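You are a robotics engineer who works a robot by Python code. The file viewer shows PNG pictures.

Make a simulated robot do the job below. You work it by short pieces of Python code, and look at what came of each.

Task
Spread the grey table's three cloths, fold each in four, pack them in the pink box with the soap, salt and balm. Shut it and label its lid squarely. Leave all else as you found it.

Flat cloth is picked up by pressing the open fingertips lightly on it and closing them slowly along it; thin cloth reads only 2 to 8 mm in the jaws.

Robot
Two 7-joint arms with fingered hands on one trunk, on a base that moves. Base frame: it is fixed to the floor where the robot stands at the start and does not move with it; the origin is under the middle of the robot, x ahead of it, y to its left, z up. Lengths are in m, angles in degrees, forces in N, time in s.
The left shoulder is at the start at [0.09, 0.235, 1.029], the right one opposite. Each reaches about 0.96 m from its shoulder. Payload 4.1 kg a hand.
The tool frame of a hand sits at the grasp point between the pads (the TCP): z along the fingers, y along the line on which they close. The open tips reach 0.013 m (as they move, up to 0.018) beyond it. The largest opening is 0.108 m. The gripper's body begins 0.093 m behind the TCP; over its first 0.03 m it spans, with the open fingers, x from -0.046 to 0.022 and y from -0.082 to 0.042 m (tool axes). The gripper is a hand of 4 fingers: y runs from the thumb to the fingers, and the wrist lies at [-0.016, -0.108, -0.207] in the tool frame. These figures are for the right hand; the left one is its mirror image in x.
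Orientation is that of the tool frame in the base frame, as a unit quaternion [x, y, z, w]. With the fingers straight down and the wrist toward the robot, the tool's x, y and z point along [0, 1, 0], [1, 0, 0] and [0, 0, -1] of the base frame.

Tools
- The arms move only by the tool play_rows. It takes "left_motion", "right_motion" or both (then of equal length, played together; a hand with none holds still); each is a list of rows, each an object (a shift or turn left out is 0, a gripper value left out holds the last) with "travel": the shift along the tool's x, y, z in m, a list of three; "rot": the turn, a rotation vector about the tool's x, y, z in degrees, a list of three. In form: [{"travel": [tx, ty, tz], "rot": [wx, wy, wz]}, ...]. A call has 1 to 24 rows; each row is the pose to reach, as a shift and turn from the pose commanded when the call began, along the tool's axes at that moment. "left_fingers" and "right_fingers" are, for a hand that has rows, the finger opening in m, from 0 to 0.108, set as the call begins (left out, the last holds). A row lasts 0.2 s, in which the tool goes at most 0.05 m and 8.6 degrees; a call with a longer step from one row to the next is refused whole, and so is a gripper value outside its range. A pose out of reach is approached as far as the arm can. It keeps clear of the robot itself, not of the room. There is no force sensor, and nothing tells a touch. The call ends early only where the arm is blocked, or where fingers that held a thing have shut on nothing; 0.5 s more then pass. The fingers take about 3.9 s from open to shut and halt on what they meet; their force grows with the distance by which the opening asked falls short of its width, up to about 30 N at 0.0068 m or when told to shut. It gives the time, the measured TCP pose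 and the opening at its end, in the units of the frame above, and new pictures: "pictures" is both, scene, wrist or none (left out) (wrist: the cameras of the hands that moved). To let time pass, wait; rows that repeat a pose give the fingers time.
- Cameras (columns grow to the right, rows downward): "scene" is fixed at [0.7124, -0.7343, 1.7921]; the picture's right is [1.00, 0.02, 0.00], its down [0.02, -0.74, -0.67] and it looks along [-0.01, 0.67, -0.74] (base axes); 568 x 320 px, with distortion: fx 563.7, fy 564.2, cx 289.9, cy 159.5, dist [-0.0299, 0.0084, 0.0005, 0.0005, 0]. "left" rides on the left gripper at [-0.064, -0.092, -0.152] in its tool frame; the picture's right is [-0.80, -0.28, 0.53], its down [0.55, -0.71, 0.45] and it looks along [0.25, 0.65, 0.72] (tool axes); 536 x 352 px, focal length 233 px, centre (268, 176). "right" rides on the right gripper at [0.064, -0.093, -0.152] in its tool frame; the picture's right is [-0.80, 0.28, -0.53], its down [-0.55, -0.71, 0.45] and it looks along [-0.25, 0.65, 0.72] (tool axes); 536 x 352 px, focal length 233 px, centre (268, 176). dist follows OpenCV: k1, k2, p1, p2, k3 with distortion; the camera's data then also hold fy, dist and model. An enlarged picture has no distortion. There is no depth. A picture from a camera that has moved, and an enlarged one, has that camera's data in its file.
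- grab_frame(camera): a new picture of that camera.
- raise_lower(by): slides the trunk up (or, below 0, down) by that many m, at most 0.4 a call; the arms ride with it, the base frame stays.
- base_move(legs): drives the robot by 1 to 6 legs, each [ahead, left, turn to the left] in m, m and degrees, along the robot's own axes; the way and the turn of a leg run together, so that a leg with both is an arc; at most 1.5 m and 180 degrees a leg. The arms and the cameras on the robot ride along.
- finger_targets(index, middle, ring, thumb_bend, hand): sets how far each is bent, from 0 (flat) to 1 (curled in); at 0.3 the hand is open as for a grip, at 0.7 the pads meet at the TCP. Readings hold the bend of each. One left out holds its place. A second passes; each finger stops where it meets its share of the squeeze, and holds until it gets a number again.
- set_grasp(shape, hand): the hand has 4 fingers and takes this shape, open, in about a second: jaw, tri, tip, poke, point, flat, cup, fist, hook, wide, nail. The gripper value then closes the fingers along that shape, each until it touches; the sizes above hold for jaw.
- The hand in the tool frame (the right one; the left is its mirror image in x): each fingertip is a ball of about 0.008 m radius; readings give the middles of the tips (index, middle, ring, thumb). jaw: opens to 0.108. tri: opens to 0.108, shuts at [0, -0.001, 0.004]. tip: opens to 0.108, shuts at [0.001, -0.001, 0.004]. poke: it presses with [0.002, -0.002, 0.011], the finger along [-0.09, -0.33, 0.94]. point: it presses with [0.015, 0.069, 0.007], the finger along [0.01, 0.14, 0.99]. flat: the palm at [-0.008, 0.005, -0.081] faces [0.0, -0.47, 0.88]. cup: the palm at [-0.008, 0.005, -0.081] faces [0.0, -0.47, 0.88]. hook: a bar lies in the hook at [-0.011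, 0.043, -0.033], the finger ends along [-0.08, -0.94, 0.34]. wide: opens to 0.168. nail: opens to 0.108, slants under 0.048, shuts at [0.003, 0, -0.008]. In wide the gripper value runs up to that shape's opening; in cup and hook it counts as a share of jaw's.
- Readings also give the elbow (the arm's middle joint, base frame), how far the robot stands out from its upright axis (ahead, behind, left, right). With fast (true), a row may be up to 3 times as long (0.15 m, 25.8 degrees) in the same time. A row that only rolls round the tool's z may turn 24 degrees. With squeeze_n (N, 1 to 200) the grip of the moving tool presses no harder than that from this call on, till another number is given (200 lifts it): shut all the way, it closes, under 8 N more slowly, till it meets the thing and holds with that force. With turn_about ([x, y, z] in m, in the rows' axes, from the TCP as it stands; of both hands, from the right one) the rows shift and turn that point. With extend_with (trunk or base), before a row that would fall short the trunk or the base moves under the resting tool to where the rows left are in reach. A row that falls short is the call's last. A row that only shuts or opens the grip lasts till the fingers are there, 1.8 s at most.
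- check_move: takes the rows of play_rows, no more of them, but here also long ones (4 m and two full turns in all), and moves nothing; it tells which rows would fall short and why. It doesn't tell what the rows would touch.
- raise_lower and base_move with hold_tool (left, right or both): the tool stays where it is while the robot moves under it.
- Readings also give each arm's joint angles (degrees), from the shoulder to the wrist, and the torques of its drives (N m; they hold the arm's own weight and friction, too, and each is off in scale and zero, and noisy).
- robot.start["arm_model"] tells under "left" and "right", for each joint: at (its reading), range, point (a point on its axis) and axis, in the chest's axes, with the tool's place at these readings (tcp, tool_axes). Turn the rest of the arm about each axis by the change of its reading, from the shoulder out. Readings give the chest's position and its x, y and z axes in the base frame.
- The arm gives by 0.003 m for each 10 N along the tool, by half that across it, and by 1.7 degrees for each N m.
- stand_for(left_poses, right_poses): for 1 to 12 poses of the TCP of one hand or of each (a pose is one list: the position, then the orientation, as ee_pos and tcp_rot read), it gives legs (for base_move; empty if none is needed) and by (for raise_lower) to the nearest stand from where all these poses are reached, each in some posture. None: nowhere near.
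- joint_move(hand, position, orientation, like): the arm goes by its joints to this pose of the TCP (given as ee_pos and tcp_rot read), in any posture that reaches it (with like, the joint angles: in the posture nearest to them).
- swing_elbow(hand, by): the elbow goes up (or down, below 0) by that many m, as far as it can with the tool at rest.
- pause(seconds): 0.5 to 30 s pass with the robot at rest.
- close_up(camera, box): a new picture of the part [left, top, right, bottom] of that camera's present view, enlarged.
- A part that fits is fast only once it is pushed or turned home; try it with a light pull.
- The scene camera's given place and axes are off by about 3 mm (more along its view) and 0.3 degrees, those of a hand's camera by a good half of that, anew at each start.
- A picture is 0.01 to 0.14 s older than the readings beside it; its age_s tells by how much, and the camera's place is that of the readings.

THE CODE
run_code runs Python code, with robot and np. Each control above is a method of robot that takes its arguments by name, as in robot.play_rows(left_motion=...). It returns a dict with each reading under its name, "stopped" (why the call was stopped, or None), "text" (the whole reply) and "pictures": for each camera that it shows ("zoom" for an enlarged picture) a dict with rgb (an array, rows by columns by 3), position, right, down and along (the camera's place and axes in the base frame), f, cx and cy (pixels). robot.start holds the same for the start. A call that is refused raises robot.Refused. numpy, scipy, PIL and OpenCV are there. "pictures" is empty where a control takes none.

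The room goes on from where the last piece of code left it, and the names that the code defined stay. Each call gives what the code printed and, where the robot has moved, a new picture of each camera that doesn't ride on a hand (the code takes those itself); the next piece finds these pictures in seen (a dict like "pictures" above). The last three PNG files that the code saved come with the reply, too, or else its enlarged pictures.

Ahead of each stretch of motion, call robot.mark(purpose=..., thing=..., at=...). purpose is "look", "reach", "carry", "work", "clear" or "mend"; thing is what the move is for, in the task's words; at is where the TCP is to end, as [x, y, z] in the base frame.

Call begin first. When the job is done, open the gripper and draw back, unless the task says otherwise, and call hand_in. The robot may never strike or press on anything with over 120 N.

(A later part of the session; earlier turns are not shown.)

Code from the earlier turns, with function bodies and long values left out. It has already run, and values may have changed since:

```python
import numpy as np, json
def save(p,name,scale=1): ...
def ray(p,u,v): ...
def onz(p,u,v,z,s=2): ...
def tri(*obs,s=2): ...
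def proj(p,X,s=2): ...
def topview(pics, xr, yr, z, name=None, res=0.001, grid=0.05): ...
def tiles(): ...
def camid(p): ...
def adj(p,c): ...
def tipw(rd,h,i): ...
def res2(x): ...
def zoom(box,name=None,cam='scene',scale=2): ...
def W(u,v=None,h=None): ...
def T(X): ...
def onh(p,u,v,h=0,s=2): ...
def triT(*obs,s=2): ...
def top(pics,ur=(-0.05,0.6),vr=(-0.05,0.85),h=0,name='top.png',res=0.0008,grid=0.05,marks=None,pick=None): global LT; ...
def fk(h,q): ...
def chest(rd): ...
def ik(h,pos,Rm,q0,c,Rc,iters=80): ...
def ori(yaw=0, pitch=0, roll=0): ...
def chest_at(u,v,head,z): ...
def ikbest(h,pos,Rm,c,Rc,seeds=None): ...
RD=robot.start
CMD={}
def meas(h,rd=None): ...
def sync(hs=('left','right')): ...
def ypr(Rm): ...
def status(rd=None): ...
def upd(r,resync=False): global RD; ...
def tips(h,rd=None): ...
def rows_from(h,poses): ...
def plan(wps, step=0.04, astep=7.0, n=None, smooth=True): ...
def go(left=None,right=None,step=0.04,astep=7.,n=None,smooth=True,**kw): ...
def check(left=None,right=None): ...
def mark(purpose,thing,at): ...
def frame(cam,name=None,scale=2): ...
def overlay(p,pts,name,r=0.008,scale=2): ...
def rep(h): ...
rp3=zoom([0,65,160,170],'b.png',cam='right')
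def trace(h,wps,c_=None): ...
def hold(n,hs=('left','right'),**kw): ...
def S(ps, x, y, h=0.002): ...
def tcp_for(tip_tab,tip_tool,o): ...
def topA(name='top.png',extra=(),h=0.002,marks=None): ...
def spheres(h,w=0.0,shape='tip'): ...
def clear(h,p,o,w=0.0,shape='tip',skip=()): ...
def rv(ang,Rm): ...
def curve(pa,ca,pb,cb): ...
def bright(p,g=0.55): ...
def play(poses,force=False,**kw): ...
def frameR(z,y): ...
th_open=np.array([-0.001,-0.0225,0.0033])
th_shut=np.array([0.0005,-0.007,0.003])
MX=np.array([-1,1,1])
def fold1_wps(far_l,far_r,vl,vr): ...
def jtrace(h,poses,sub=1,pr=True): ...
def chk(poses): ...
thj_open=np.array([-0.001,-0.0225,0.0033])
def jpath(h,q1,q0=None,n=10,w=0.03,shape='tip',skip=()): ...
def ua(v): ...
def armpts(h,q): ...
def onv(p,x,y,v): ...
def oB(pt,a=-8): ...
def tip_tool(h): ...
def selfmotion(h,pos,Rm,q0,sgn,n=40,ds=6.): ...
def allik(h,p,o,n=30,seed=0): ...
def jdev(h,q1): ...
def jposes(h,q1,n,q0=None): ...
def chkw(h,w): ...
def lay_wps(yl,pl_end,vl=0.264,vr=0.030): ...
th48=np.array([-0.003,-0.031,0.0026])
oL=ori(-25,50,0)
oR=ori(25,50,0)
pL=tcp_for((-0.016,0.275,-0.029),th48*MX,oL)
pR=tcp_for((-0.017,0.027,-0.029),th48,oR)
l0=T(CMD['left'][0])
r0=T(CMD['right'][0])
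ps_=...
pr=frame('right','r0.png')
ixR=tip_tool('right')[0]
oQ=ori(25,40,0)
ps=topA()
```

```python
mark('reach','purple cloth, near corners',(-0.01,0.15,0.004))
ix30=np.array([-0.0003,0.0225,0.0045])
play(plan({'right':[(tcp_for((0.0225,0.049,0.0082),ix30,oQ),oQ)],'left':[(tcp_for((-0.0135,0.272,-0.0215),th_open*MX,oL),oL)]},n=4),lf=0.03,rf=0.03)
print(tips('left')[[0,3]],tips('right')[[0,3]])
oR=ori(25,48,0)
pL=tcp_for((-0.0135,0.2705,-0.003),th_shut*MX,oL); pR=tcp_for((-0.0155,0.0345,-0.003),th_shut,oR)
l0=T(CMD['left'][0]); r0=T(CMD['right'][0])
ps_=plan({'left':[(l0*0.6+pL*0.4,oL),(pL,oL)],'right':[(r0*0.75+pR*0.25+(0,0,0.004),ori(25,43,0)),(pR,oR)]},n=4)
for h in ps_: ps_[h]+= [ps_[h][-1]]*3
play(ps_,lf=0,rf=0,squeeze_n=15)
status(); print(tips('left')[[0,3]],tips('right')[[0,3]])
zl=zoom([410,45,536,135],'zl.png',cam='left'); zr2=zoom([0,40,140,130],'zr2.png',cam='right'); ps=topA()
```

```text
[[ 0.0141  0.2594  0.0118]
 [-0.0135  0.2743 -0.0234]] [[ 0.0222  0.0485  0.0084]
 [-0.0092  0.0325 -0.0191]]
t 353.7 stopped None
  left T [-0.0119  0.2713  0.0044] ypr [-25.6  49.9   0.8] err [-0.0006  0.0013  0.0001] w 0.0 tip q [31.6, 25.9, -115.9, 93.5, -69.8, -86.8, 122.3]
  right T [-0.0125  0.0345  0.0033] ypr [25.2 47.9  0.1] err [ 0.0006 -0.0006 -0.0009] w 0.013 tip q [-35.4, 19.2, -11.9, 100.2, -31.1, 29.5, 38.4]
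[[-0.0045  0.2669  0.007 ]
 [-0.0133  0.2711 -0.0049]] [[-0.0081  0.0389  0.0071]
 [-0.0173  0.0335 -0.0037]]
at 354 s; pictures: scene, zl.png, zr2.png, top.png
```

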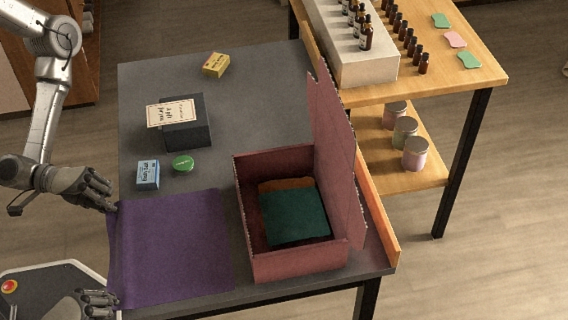

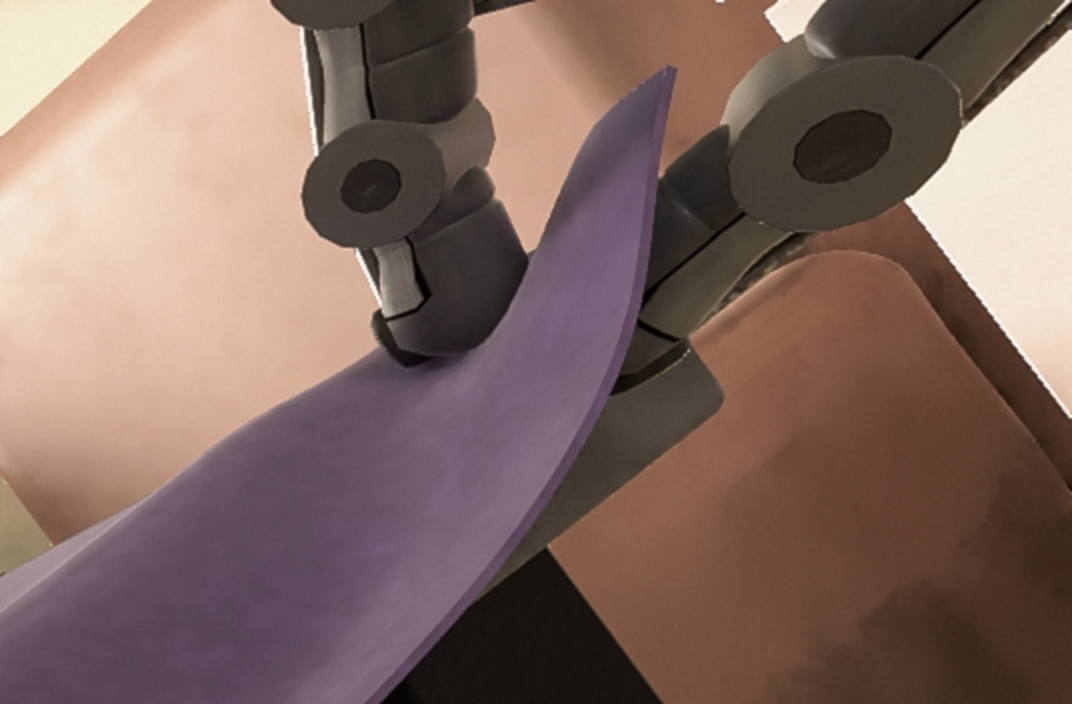

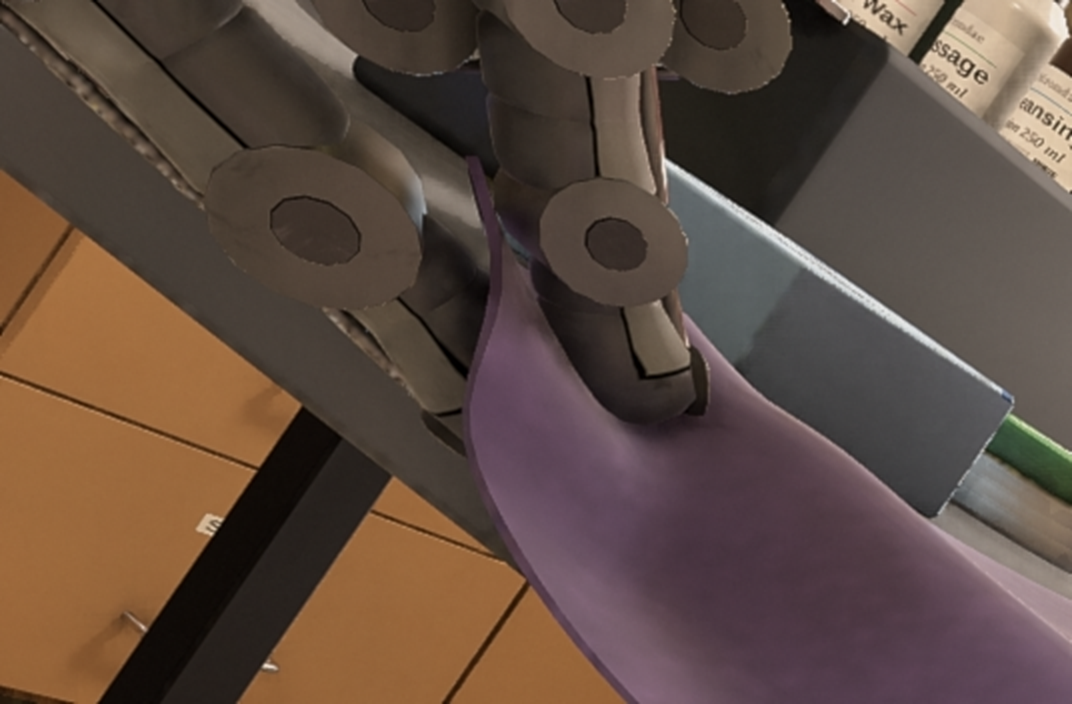

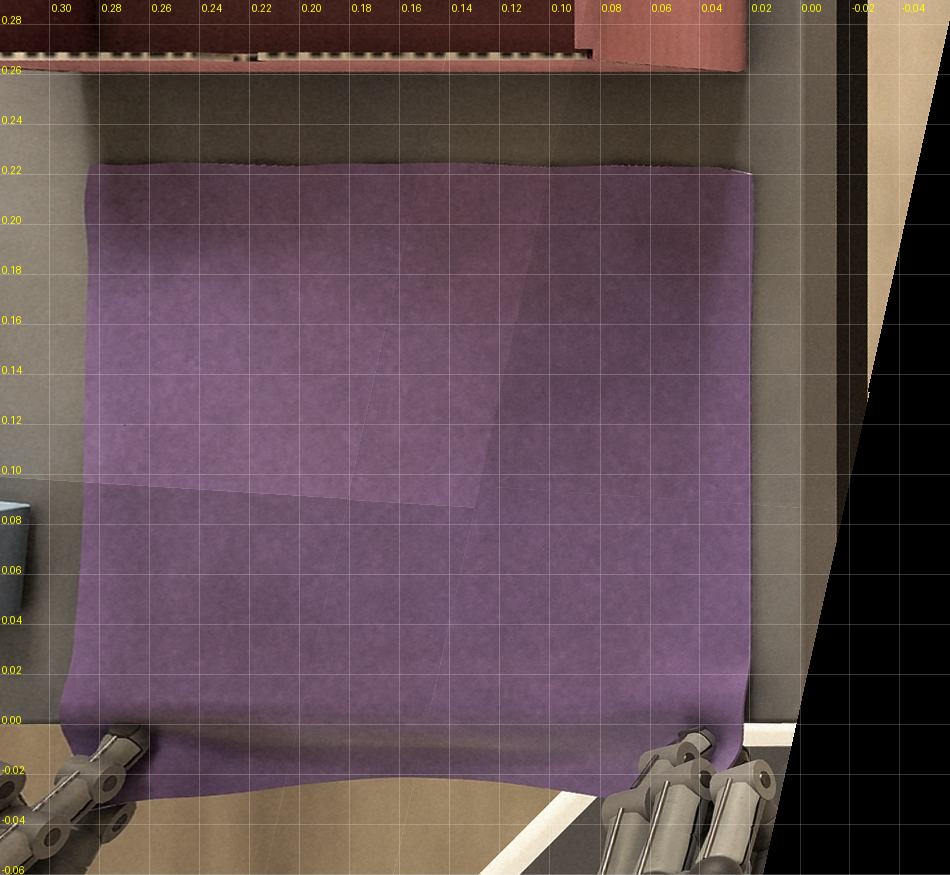

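```python
mark('work','fold the purple cloth in half',(0.146,0.115,0.022))
l0=T(CMD['left'][0]); r0=T(CMD['right'][0])
Lw=[(l0+(-0.009,-0.007,0.013),ori(-26,48,0)),(l0+(-0.039,-0.038,0.026),ori(-28,45,0))]
Rw=[(r0+(-0.009,-0.007,0.013),ori(26,47,0)),(r0+(-0.038,-0.038,0.026),ori(28,45,0))]
go(left=Lw,right=Rw,step=0.012)
status()
ps=topA()
def f1(fl,fr_,vl,vr):
    L=[((-0.02,vl,0.068),rv(20,ori(-28,45,0))),((0.045,vl,0.09),rv(42,ori(-28,45,0))),((0.105,vl,0.064),rv(62,ori(-28,45,0))),((fl-0.012,vl,0.035),rv(74,ori(-28,45,0))),((fl,vl,0.021),rv(78,ori(-28,45,0)))]
    Rr=[((-0.02,vr,0.068),rv(20,ori(28,45,0))),((0.045,vr,0.09),rv(42,ori(28,45,0))),((0.106,vr,0.064),rv(62,ori(28,45,0))),((fr_-0.012,vr,0.035),rv(74,ori(28,45,0))),((fr_,vr,0.021),rv(78,ori(28,45,0)))]
    return L,Rr
L,Rr=f1(0.144,0.147,0.232,-0.003)
print([clear('left',p,o)[0] for p,o in L[-2:]],[clear('right',p,o)[0] for p,o in Rr[-2:]])
ps_=plan({'left':L,'right':Rr},step=0.025); print(chk(ps_)); _=jtrace('left',ps_['left'],3)
```

```text
t 356.7 stopped None
  left T [-0.05    0.2334  0.0291] ypr [-27.9  45.2   0.1] err [ 0.0003  0.0014 -0.0012] w 0.0 tip q [31.0, 22.9, -116.4, 101.1, -65.6, -86.6, 113.0]
  right T [-0.0505 -0.004   0.0292] ypr [27.9 44.9  0.3] err [ 0.0005 -0.0011 -0.001 ] w 0.0127 tip q [-40.7, 27.6, -10.0, 105.3, -30.0, 30.4, 43.0]
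[(0.026, 'table', 1), (0.01, 'table', 1)] [(0.026, 'table', 1), (0.01, 'table', 1)]
every row is in reach
    [ 14.  28. -93. 107. -68. -64. 100.] 0.000
    [  5.  23. -73. 121. -33. -59.  68.] 0.000
    [ 18.  22. -63. 122.   4. -72.  64.] 0.000
    [ 34.  25. -62. 108.  36. -67.  68.] 0.000
at 357 s; pictures: scene, top.png
```

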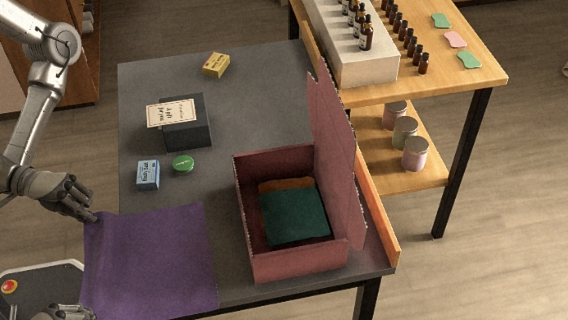

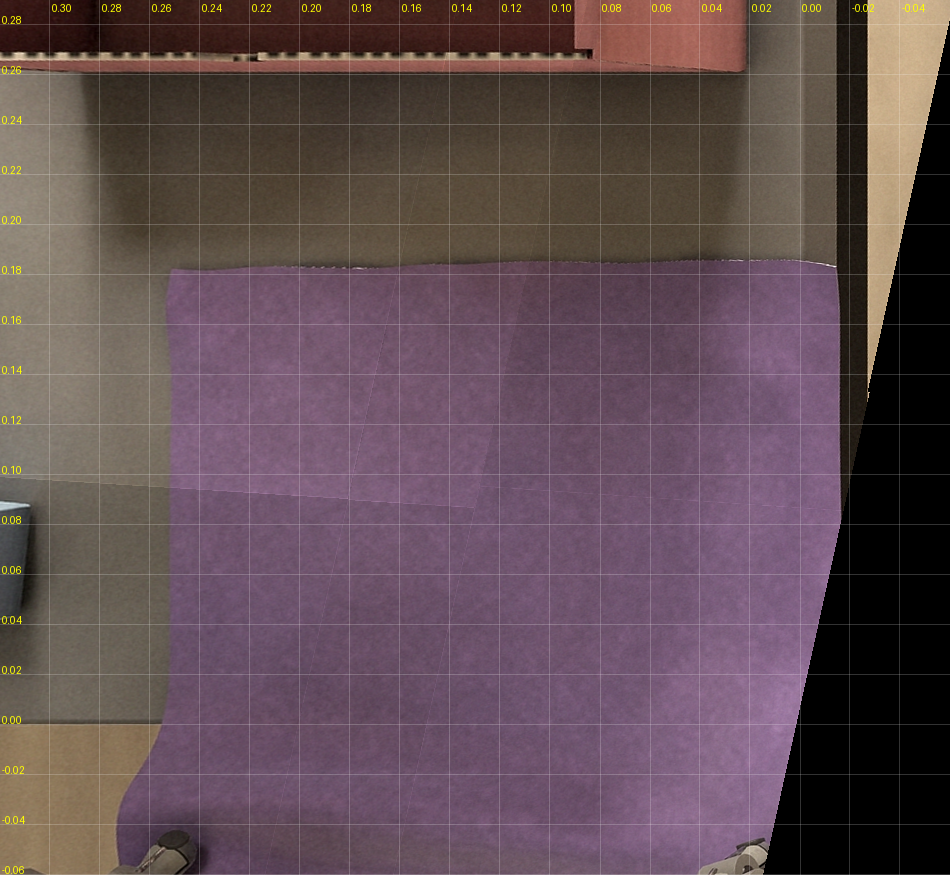

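```python
L,Rr=f1(0.146,0.152,0.233,-0.002)
go(left=L,right=Rr,step=[.022,.025,.025,.018,.01],astep=7)
status()
ps=topA()
pl=frame('left','l0.png'); pr=frame('right','r0.png')
```

```text
t 360.4 stopped None
  left T [0.1464 0.2343 0.02  ] ypr [-21.7 -27.7 -30.8] err [ 0.0004  0.0013 -0.001 ] w 0.0 tip q [67.0, 30.2, -100.7, 95.4, 63.8, -32.6, 83.7]
  right T [ 0.152  -0.0021  0.0196] ypr [ 22.3 -27.5  31.4] err [ 0.     -0.0001 -0.0014] w 0.0031 tip q [80.0, 55.1, -145.7, 87.7, 25.4, 21.9, 113.7]
at 360 s; pictures: scene, top.png, l0.png, r0.png
```

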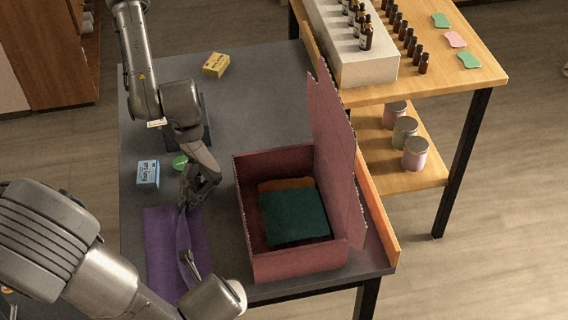

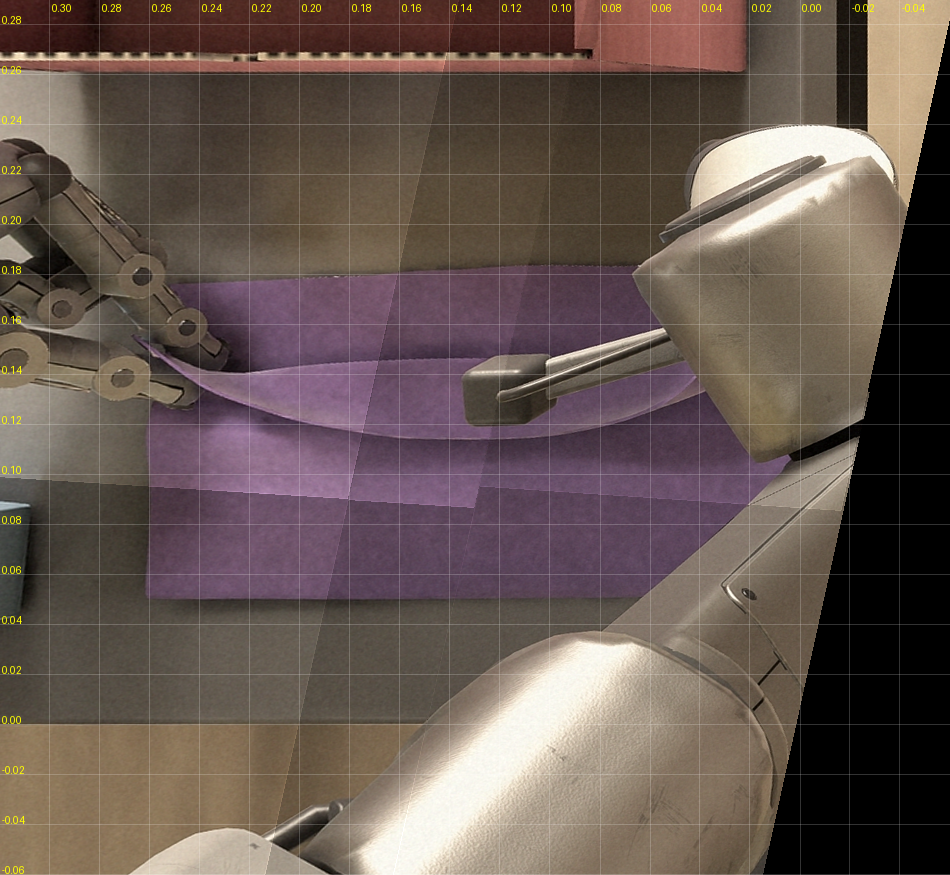

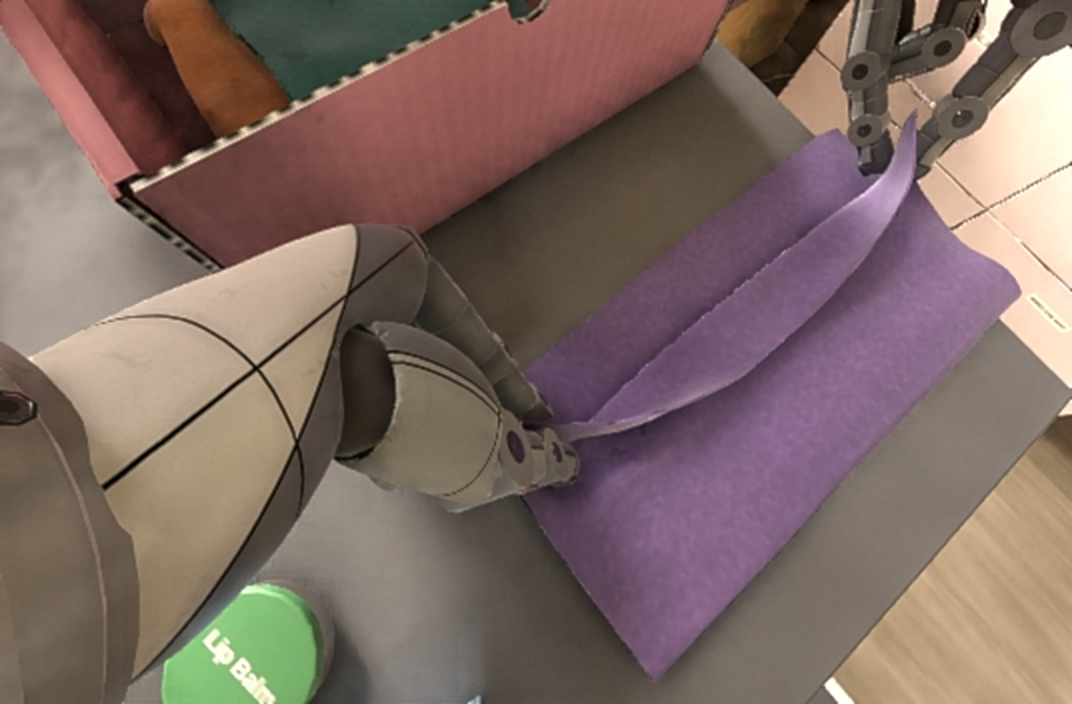

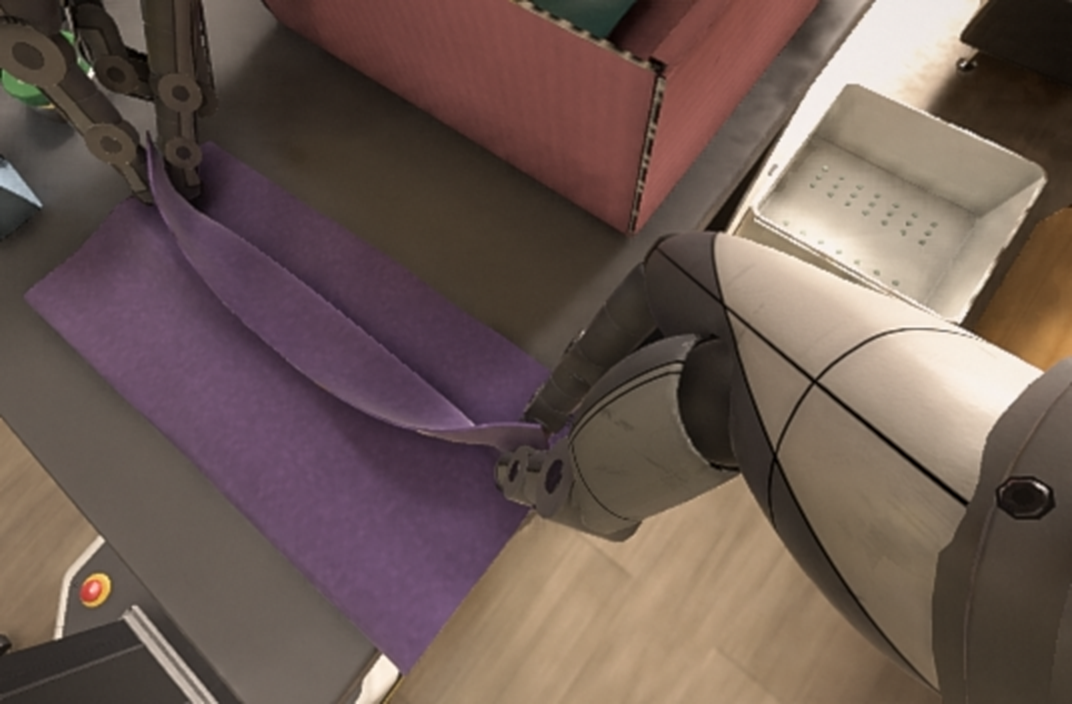

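```python
for a,u,h in [(105,0.135,0.058),(115,0.13,0.062),(125,0.125,0.068),(90,0.142,0.032)]:
    L=[((u-0.002,0.2355,h),rv(a,ori(-28,45,0)))]; Rr=[((u+0.003,-0.004,h),rv(a,ori(28,45,0)))]
    print(a,ypr(L[0][1]).round(0),clear('left',*L[0]),clear('right',*Rr[0])); print('  ',chk(plan({'left':L})),'|',chk(plan({'right':Rr})))
    print('  ',jtrace('left',plan({'left':L})['left'],pr=False)[-1][0].round(0),jtrace('right',plan({'right':Rr})['right'],pr=False)[-1][0].round(0))
```

```text
105 [-32. -52. -47.] [(0.003, 'boxF', 10), (0.003, 'boxL', 10)] [(0.036, 'boxF', 3), (0.036, 'boxR', 3)]
   every row is in reach | every row is in reach
   [ 56.  23. -70.  78.  96. -67.  55.] [  67.   53. -121.   58.  -24.   64.  165.]
115 [-41. -60. -58.] [(0.002, 'boxF', 10), (0.002, 'boxL', 10)] [(0.033, 'table', 2), (0.038, 'boxF', 3)]
   every row is in reach | every row is in reach
   [ 55.  19. -65.  68. 102. -77.  52.] [  64.   48. -118.   47.  -25.   78.  169.]
125 [-56. -66. -75.] [(-0.001, 'boxF', 11), (-0.001, 'boxL', 11)] [(0.032, 'table', 2), (0.043, 'boxF', 3)]
   every row is in reach | every row is in reach
   [ 56.  14. -63.  57. 108. -85.  49.] [  60.   41. -116.   34.  -26.   92.  171.]
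90 [-25. -39. -37.] [(0.009, 'boxF', 10), (0.009, 'boxL', 10)] [(0.016, 'table', 1), (0.036, 'boxF', 3)]
   every row is in reach | every row is in reach
   [ 59.  28. -82.  88.  84. -50.  63.] [  69.   57. -126.   70.  -18.   43.  155.]
at 360 s; pictures: scene
```

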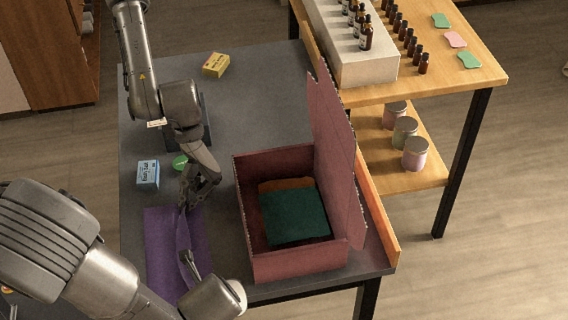

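```python
mark('mend','purple cloth, flopped edge',(0.108,0.116,0.074))
L=[((0.130,0.2345,0.048),rv(90,ori(-26,45,0))),((0.106,0.2365,0.074),rv(114,ori(-22,45,0)))]; Rr=[((0.136,-0.003,0.048),rv(90,ori(26,45,0))),((0.111,-0.005,0.074),rv(114,ori(22,45,0)))]
cl=[clear('left',p,o)[0] for p,o in L]+[clear('right',p,o)[0] for p,o in Rr]; print(cl); assert min(c[0] for c in cl)>0.015
go(left=L,right=Rr,step=0.014,astep=6)
status()
pl=frame('left','l0.png'); pr=frame('right','r0.png')
```

```text
[(0.022, 'boxF', 10), (0.023, 'boxF', 10), (0.032, 'table', 1), (0.046, 'table', 2)]
t 362.4 stopped None
  left T [0.1064 0.2364 0.0721] ypr [-34.  -62.5 -46.9] err [ 0.0004 -0.0001 -0.0019] w 0.0 tip q [69.9, 23.4, -89.6, 77.2, 118.3, -62.2, 55.4]
  right T [ 0.1117 -0.005   0.0724] ypr [ 35.1 -62.3  47.8] err [ 0.0007 -0.     -0.0016] w 0.0 tip q [79.8, 46.8, -146.8, 65.2, -7.7, 63.4, 162.4]
at 363 s; pictures: scene, l0.png, r0.png
```

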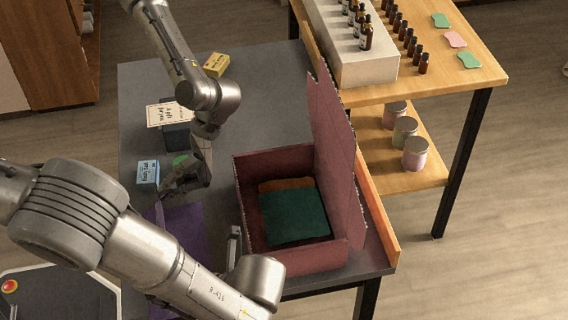

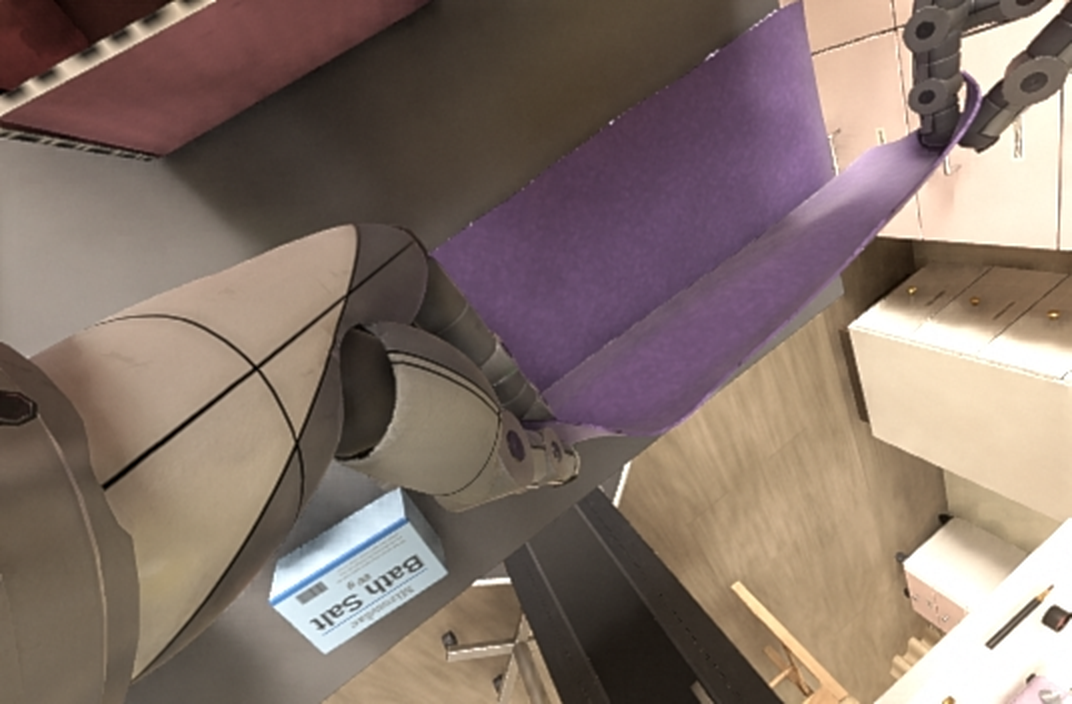

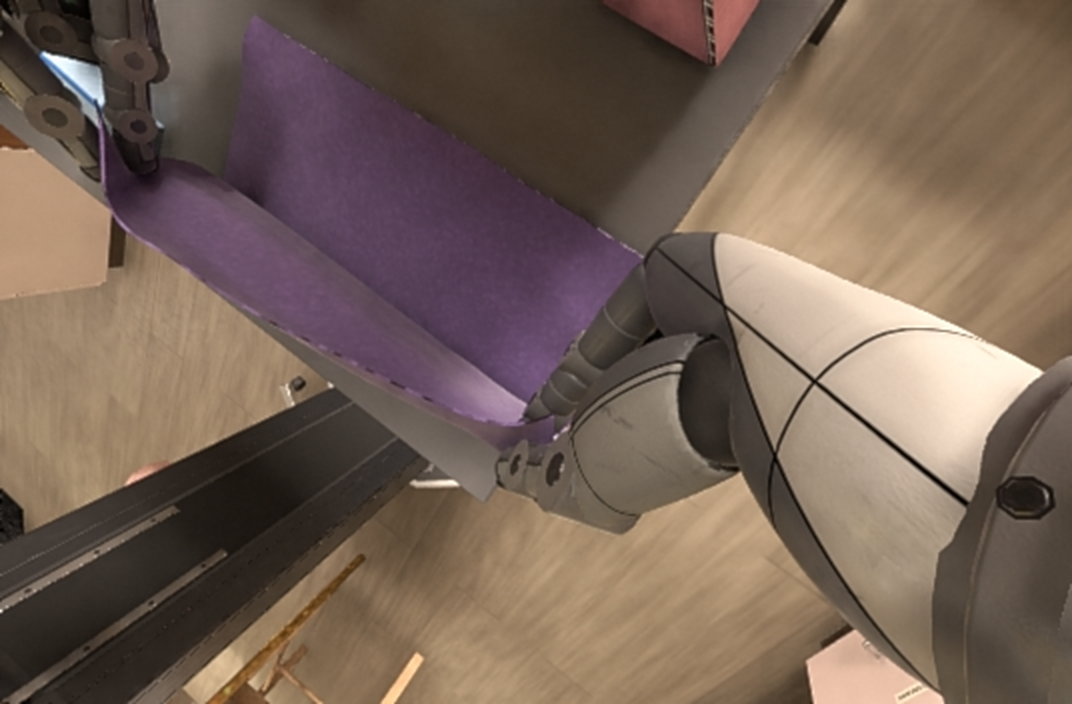

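```python
zs=zoom([130,180,230,300],'z0.png')
for px in [(660,433),(700,402),(760,348),(830,275),(890,210)]:
    print(px,[onh(pl,*px,h).round(3) for h in (0.07,0.085,0.1)])
curve(pl,[(660,433),(700,402),(760,348),(830,275),(890,210)],pr,[(108,205),(125,232),(160,250),(230,305),(330,365),(430,408),(520,426)])
print('crease'); curve(pl,[(600,352),(700,280),(800,207)],pr,[(190,163),(240,195),(330,265),(420,330),(500,395)])
```

```text
(660, 433) [array([0.074, 0.191, 0.07 ]), array([0.088, 0.195, 0.085]), array([0.102, 0.2  , 0.1  ])]
(700, 402) [array([0.074, 0.167, 0.07 ]), array([0.088, 0.174, 0.085]), array([0.102, 0.182, 0.1  ])]
(760, 348) [array([0.078, 0.13 , 0.07 ]), array([0.091, 0.14 , 0.085]), array([0.105, 0.151, 0.1  ])]
(830, 275) [array([0.087, 0.083, 0.07 ]), array([0.1  , 0.098, 0.085]), array([0.113, 0.114, 0.1  ])]
(890, 210) [array([0.096, 0.042, 0.07 ]), array([0.108, 0.062, 0.085]), array([0.12 , 0.081, 0.1  ])]
   (660, 433) [0.0117 0.1691 0.0044] 0.0 119
   (700, 402) [0.1059 0.1836 0.1043] 0.0001 0
   (760, 348) [0.0552 0.1121 0.0457] 0.0 130
   (830, 275) [0.0752 0.0691 0.0563] 0.0 150
   (890, 210) [0.0929 0.0373 0.066 ] 0.0001 168
crease
   (600, 352) [0.1091 0.1898 0.0448] 0.0013 46
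   (700, 280) [0.1316 0.1523 0.0809] 0.0006 41
   (800, 207) [0.1461 0.123  0.1035] 0.0001 49
at 363 s; pictures: z0.png
```

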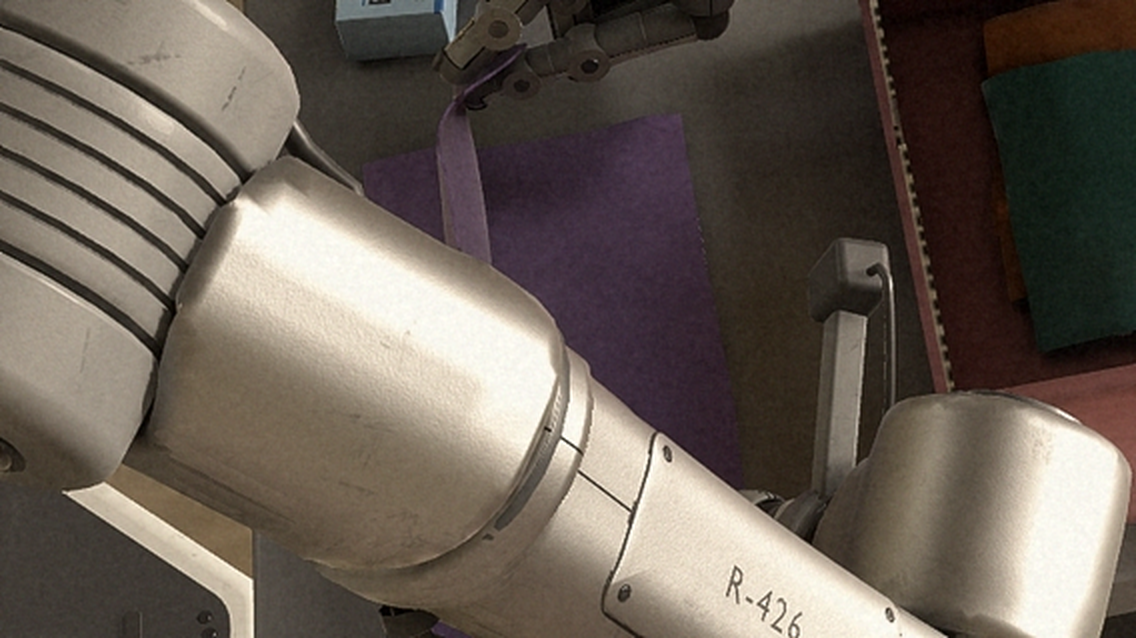

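```python
L=[((0.125,0.2375,0.054),rv(100,ori(-22,45,0))),((0.1405,0.2375,0.029),rv(88,ori(-24,45,0)))]; Rr=[((0.131,-0.006,0.054),rv(108,ori(22,45,0))),((0.150,-0.006,0.029),rv(98,ori(22,45,0)))]
cl=[clear('left',p,o)[0] for p,o in L]+[clear('right',p,o)[0] for p,o in Rr]; print(cl); assert min(c[0] for c in cl)>0.008
go(left=L,right=Rr,step=0.012,astep=5)
status()
pl=frame('left','l0.png'); pr=frame('right','r0.png'); zs=zoom([130,180,230,300],'z0.png')
```

```text
[(0.015, 'boxF', 10), (0.011, 'boxF', 10), (0.03, 'table', 1), (0.009, 'table', 1)]
t 364.8 stopped None
  left T [0.1417 0.2378 0.0277] ypr [-21.4 -38.5 -30.8] err [ 0.0012  0.0003 -0.0013] w 0.0 tip q [72.4, 27.4, -101.6, 90.7, 88.0, -37.0, 71.7]
  right T [ 0.1506 -0.0057  0.0271] ypr [ 24.1 -48.5  34.4] err [ 0.0006  0.0003 -0.0019] w 0.0 tip q [73.8, 50.1, -134.8, 63.8, -15.9, 50.0, 160.6]
at 365 s; pictures: scene, l0.png, r0.png, z0.png
```

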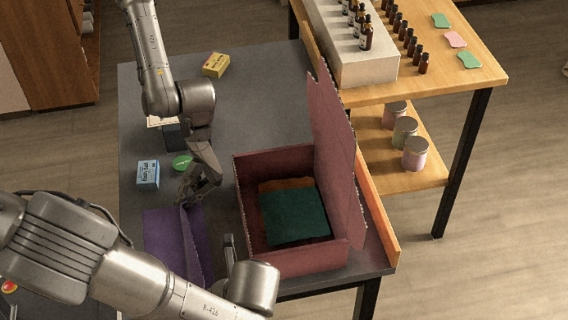

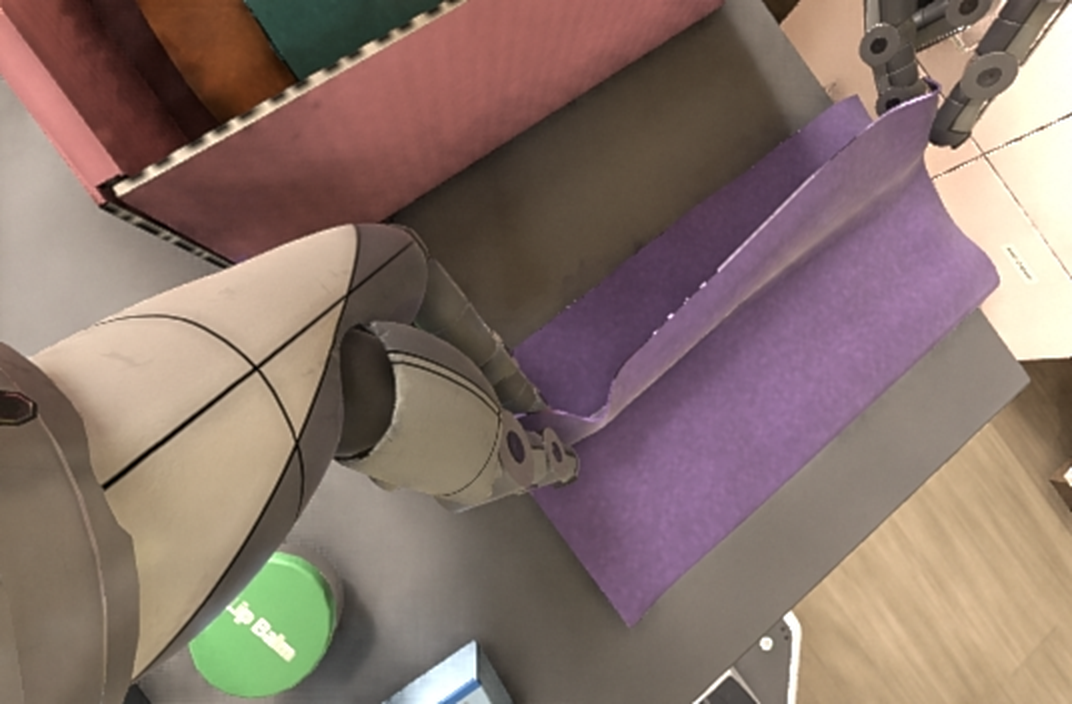

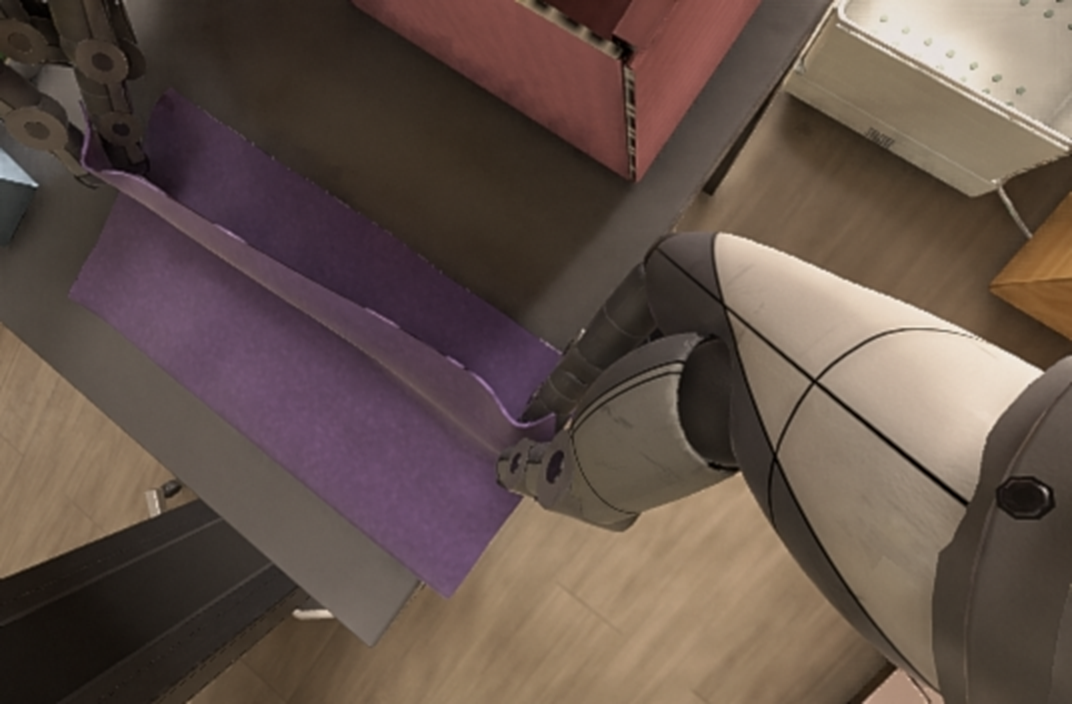

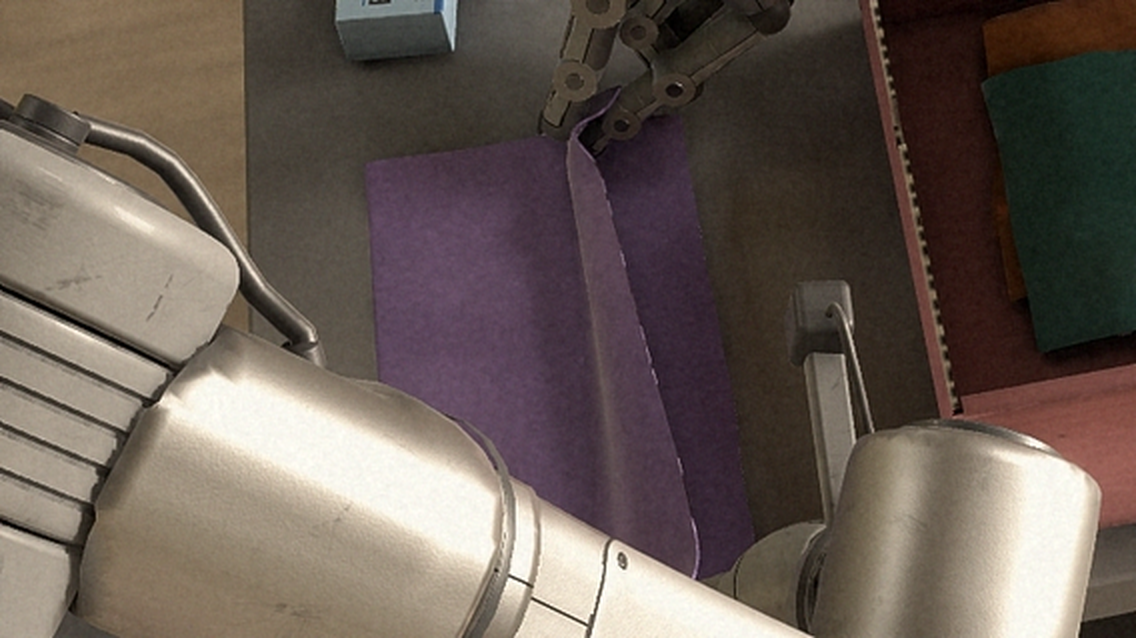

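```python
zq=zoom([190,42,245,88],'zq.png')
for px in [(862,213),(1005,292),(887,432),(723,348)]: print([onh(rp3,*px,h).round(4) for h in (0.024,0.028)])
print(onh(rp3,881,478,0.0),onh(rp3,721,397,0.0),onh(rp3,995,340,0))
```

```text
[array([0.2715, 0.7549, 0.024 ]), array([0.2708, 0.7512, 0.028 ])]
[array([0.3118, 0.7294, 0.024 ]), array([0.3108, 0.7259, 0.028 ])]
[array([0.2718, 0.6668, 0.024 ]), array([0.2711, 0.6639, 0.028 ])]
[array([0.2306, 0.6929, 0.024 ]), array([0.2304, 0.6897, 0.028 ])]
[0.2723 0.6661 0.    ] [0.2308 0.6927 0.    ] [0.3121 0.728  0.    ]
at 365 s; pictures: zq.png
```

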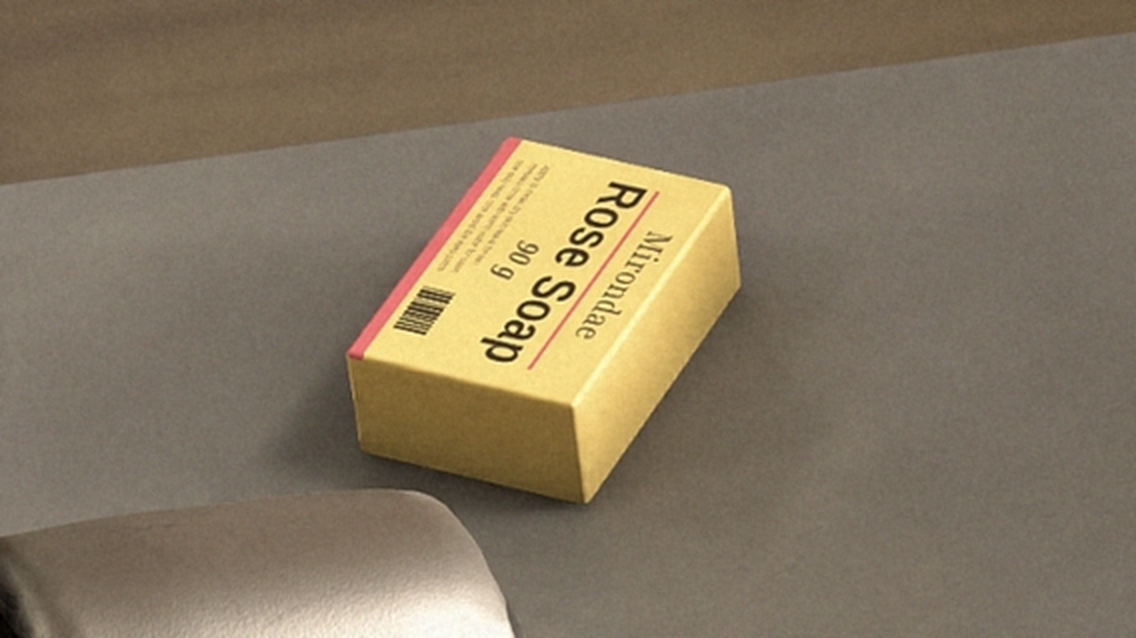

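```python
l0=T(CMD['left'][0]); r0=T(CMD['right'][0])
Lw=[(l0+(0.001,0.034,0.008),rv(84,ori(-24,45,0))),((0.14,0.305,0.095),rv(68,ori(-26,45,0))),((0.15,0.39,0.17),ori(-28,-8,-10))]
Rw=[(r0+(0.002,-0.036,0.004),rv(95,ori(22,45,0))),((0.15,-0.07,0.06),ori(32,-22,22)),((0.135,-0.08,0.065),ori(62,20,5))]
L2=[((0.21,0.56,0.17),ori(-32,0,0)),((0.265,0.70,0.11),ori(-32.6,0,0))]
oE=ori(90,50,0); pE=tcp_for((0.118,-0.054,-0.010),thj_open,oE)
print([clear('left',p,o,0.018)[0] for p,o in Lw+L2]); print([clear('right',p,o,0.018)[0] for p,o in Rw])
print(chk(plan({'left':Lw+L2})),chk(plan({'right':Rw+[(pE,oE)]})))
mark('clear','purple cloth, folded in half',(0.15,0.39,0.17))
hold(3,lf=0.018,rf=0.018)
go(left=Lw,right=Rw,step=[.012,.03,.04],astep=8)
status()
ps=topA()
```

```text
[(0.019, 'table', 1), (0.06, 'balm', 0), (0.083, 'disp', 0), (0.08, 'disp', 0), (0.067, 'soap', 0)]
[(0.03, 'table', 1), (0.071, 'table', 1), (0.094, 'table', 1)]
every row is in reach every row is in reach
t 370.2 stopped None
  left T [0.1497 0.39   0.1701] ypr [-27.9  -7.9  -9.6] err [-0.0003 -0.      0.0001] w 0.0177 tip q [78.1, 58.8, -105.3, 127.7, 36.0, -43.0, 85.9]
  right T [ 0.1345 -0.0805  0.0643] ypr [61.9 20.3  4.8] err [-0.0005 -0.0005 -0.0007] w 0.0218 tip q [27.0, 76.6, -73.3, 86.2, -6.0, 38.3, 58.7]
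at 370 s; pictures: scene, top.png
```

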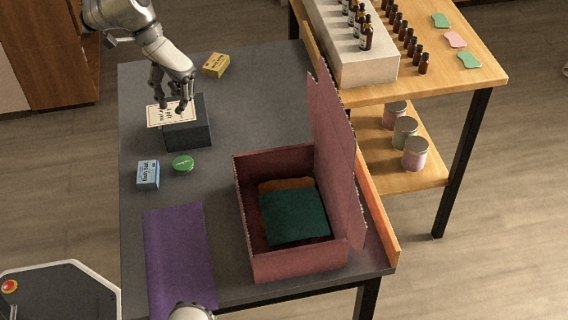

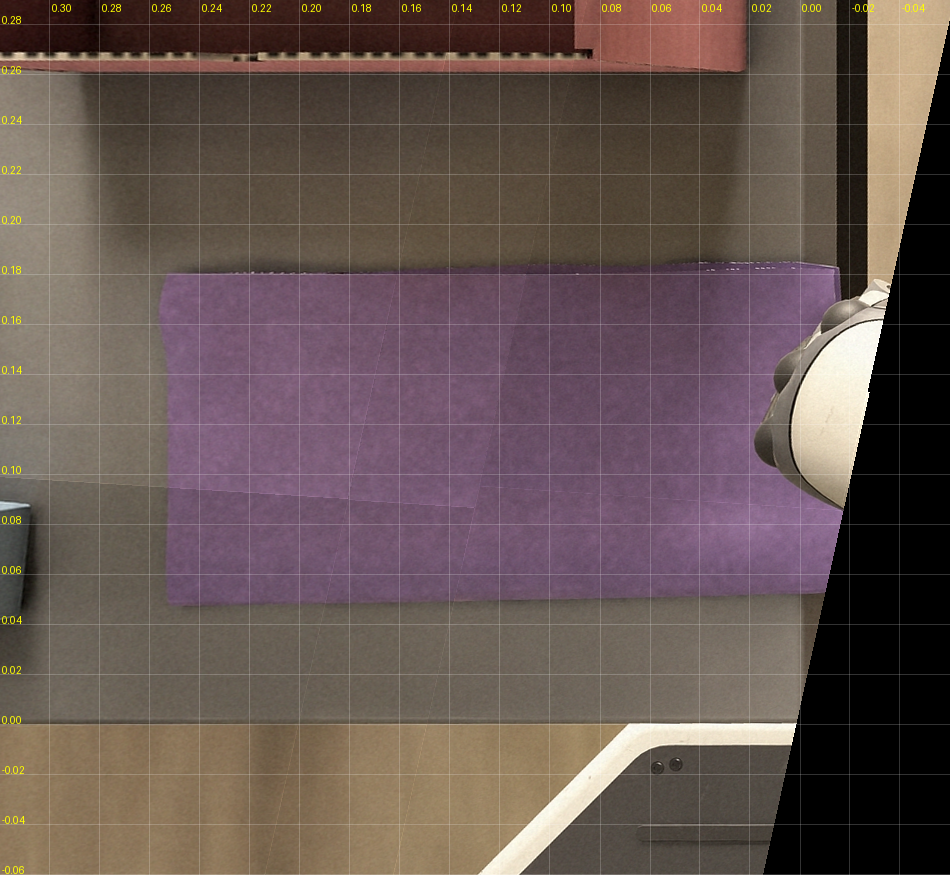

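```python
upd(robot.set_grasp(shape='jaw',hand='right'))
mark('reach','purple cloth, right end',(0.11,-0.007,0.004))
pE=tcp_for((0.111,-0.052,-0.010),thj_open,oE); r0=T(CMD['right'][0])
go(left=L2,right=[((r0+pE)/2,ori(78,37,2)),(pE,oE)],rf=0.031,n=13)
print(tips('right')[[0,3]],RD['right_gripper_width'])
go(right=[(tcp_for((0.111,-0.032,-0.0195),thj_open,oE),oE),(tcp_for((0.112,-0.0108,-0.0205),thj_open,oE),oE)],step=0.012)
ps_=plan({'right':[(tcp_for((0.111,-0.0096,-0.003),th_shut,oE),oE)]},n=3); ps_['right']+=[ps_['right'][-1]]*3
play(ps_,rf=0,squeeze_n=15)
status(); print(tips('right'))
pr=frame('right','r0.png'); pl=frame('left','l0.png')
```

```text
[[ 0.1017 -0.0223  0.0246]
 [ 0.1125 -0.0523 -0.0123]] 0.0304
t 377.9 stopped None
  left T [0.2651 0.7007 0.1101] ypr [-32.5  -0.2   0.5] err [0.0001 0.0007 0.0001] w 0.0177 tip q [76.2, 73.9, -121.8, 95.6, 40.2, -0.4, 53.7]
  right T [ 0.1128 -0.0078  0.0056] ypr [90.  50.3 -0.1] err [ 0.0013 -0.0004  0.0013] w 0.0 jaw q [28.5, 48.5, -76.8, 44.3, -2.5, 89.4, 36.7]
[[ 0.1035  0.0018  0.0095]
 [ 0.1213  0.0032  0.0098]
 [ 0.1398 -0.0042  0.0084]
 [ 0.1119 -0.0112 -0.0044]]
at 378 s; pictures: scene, r0.png, l0.png
```

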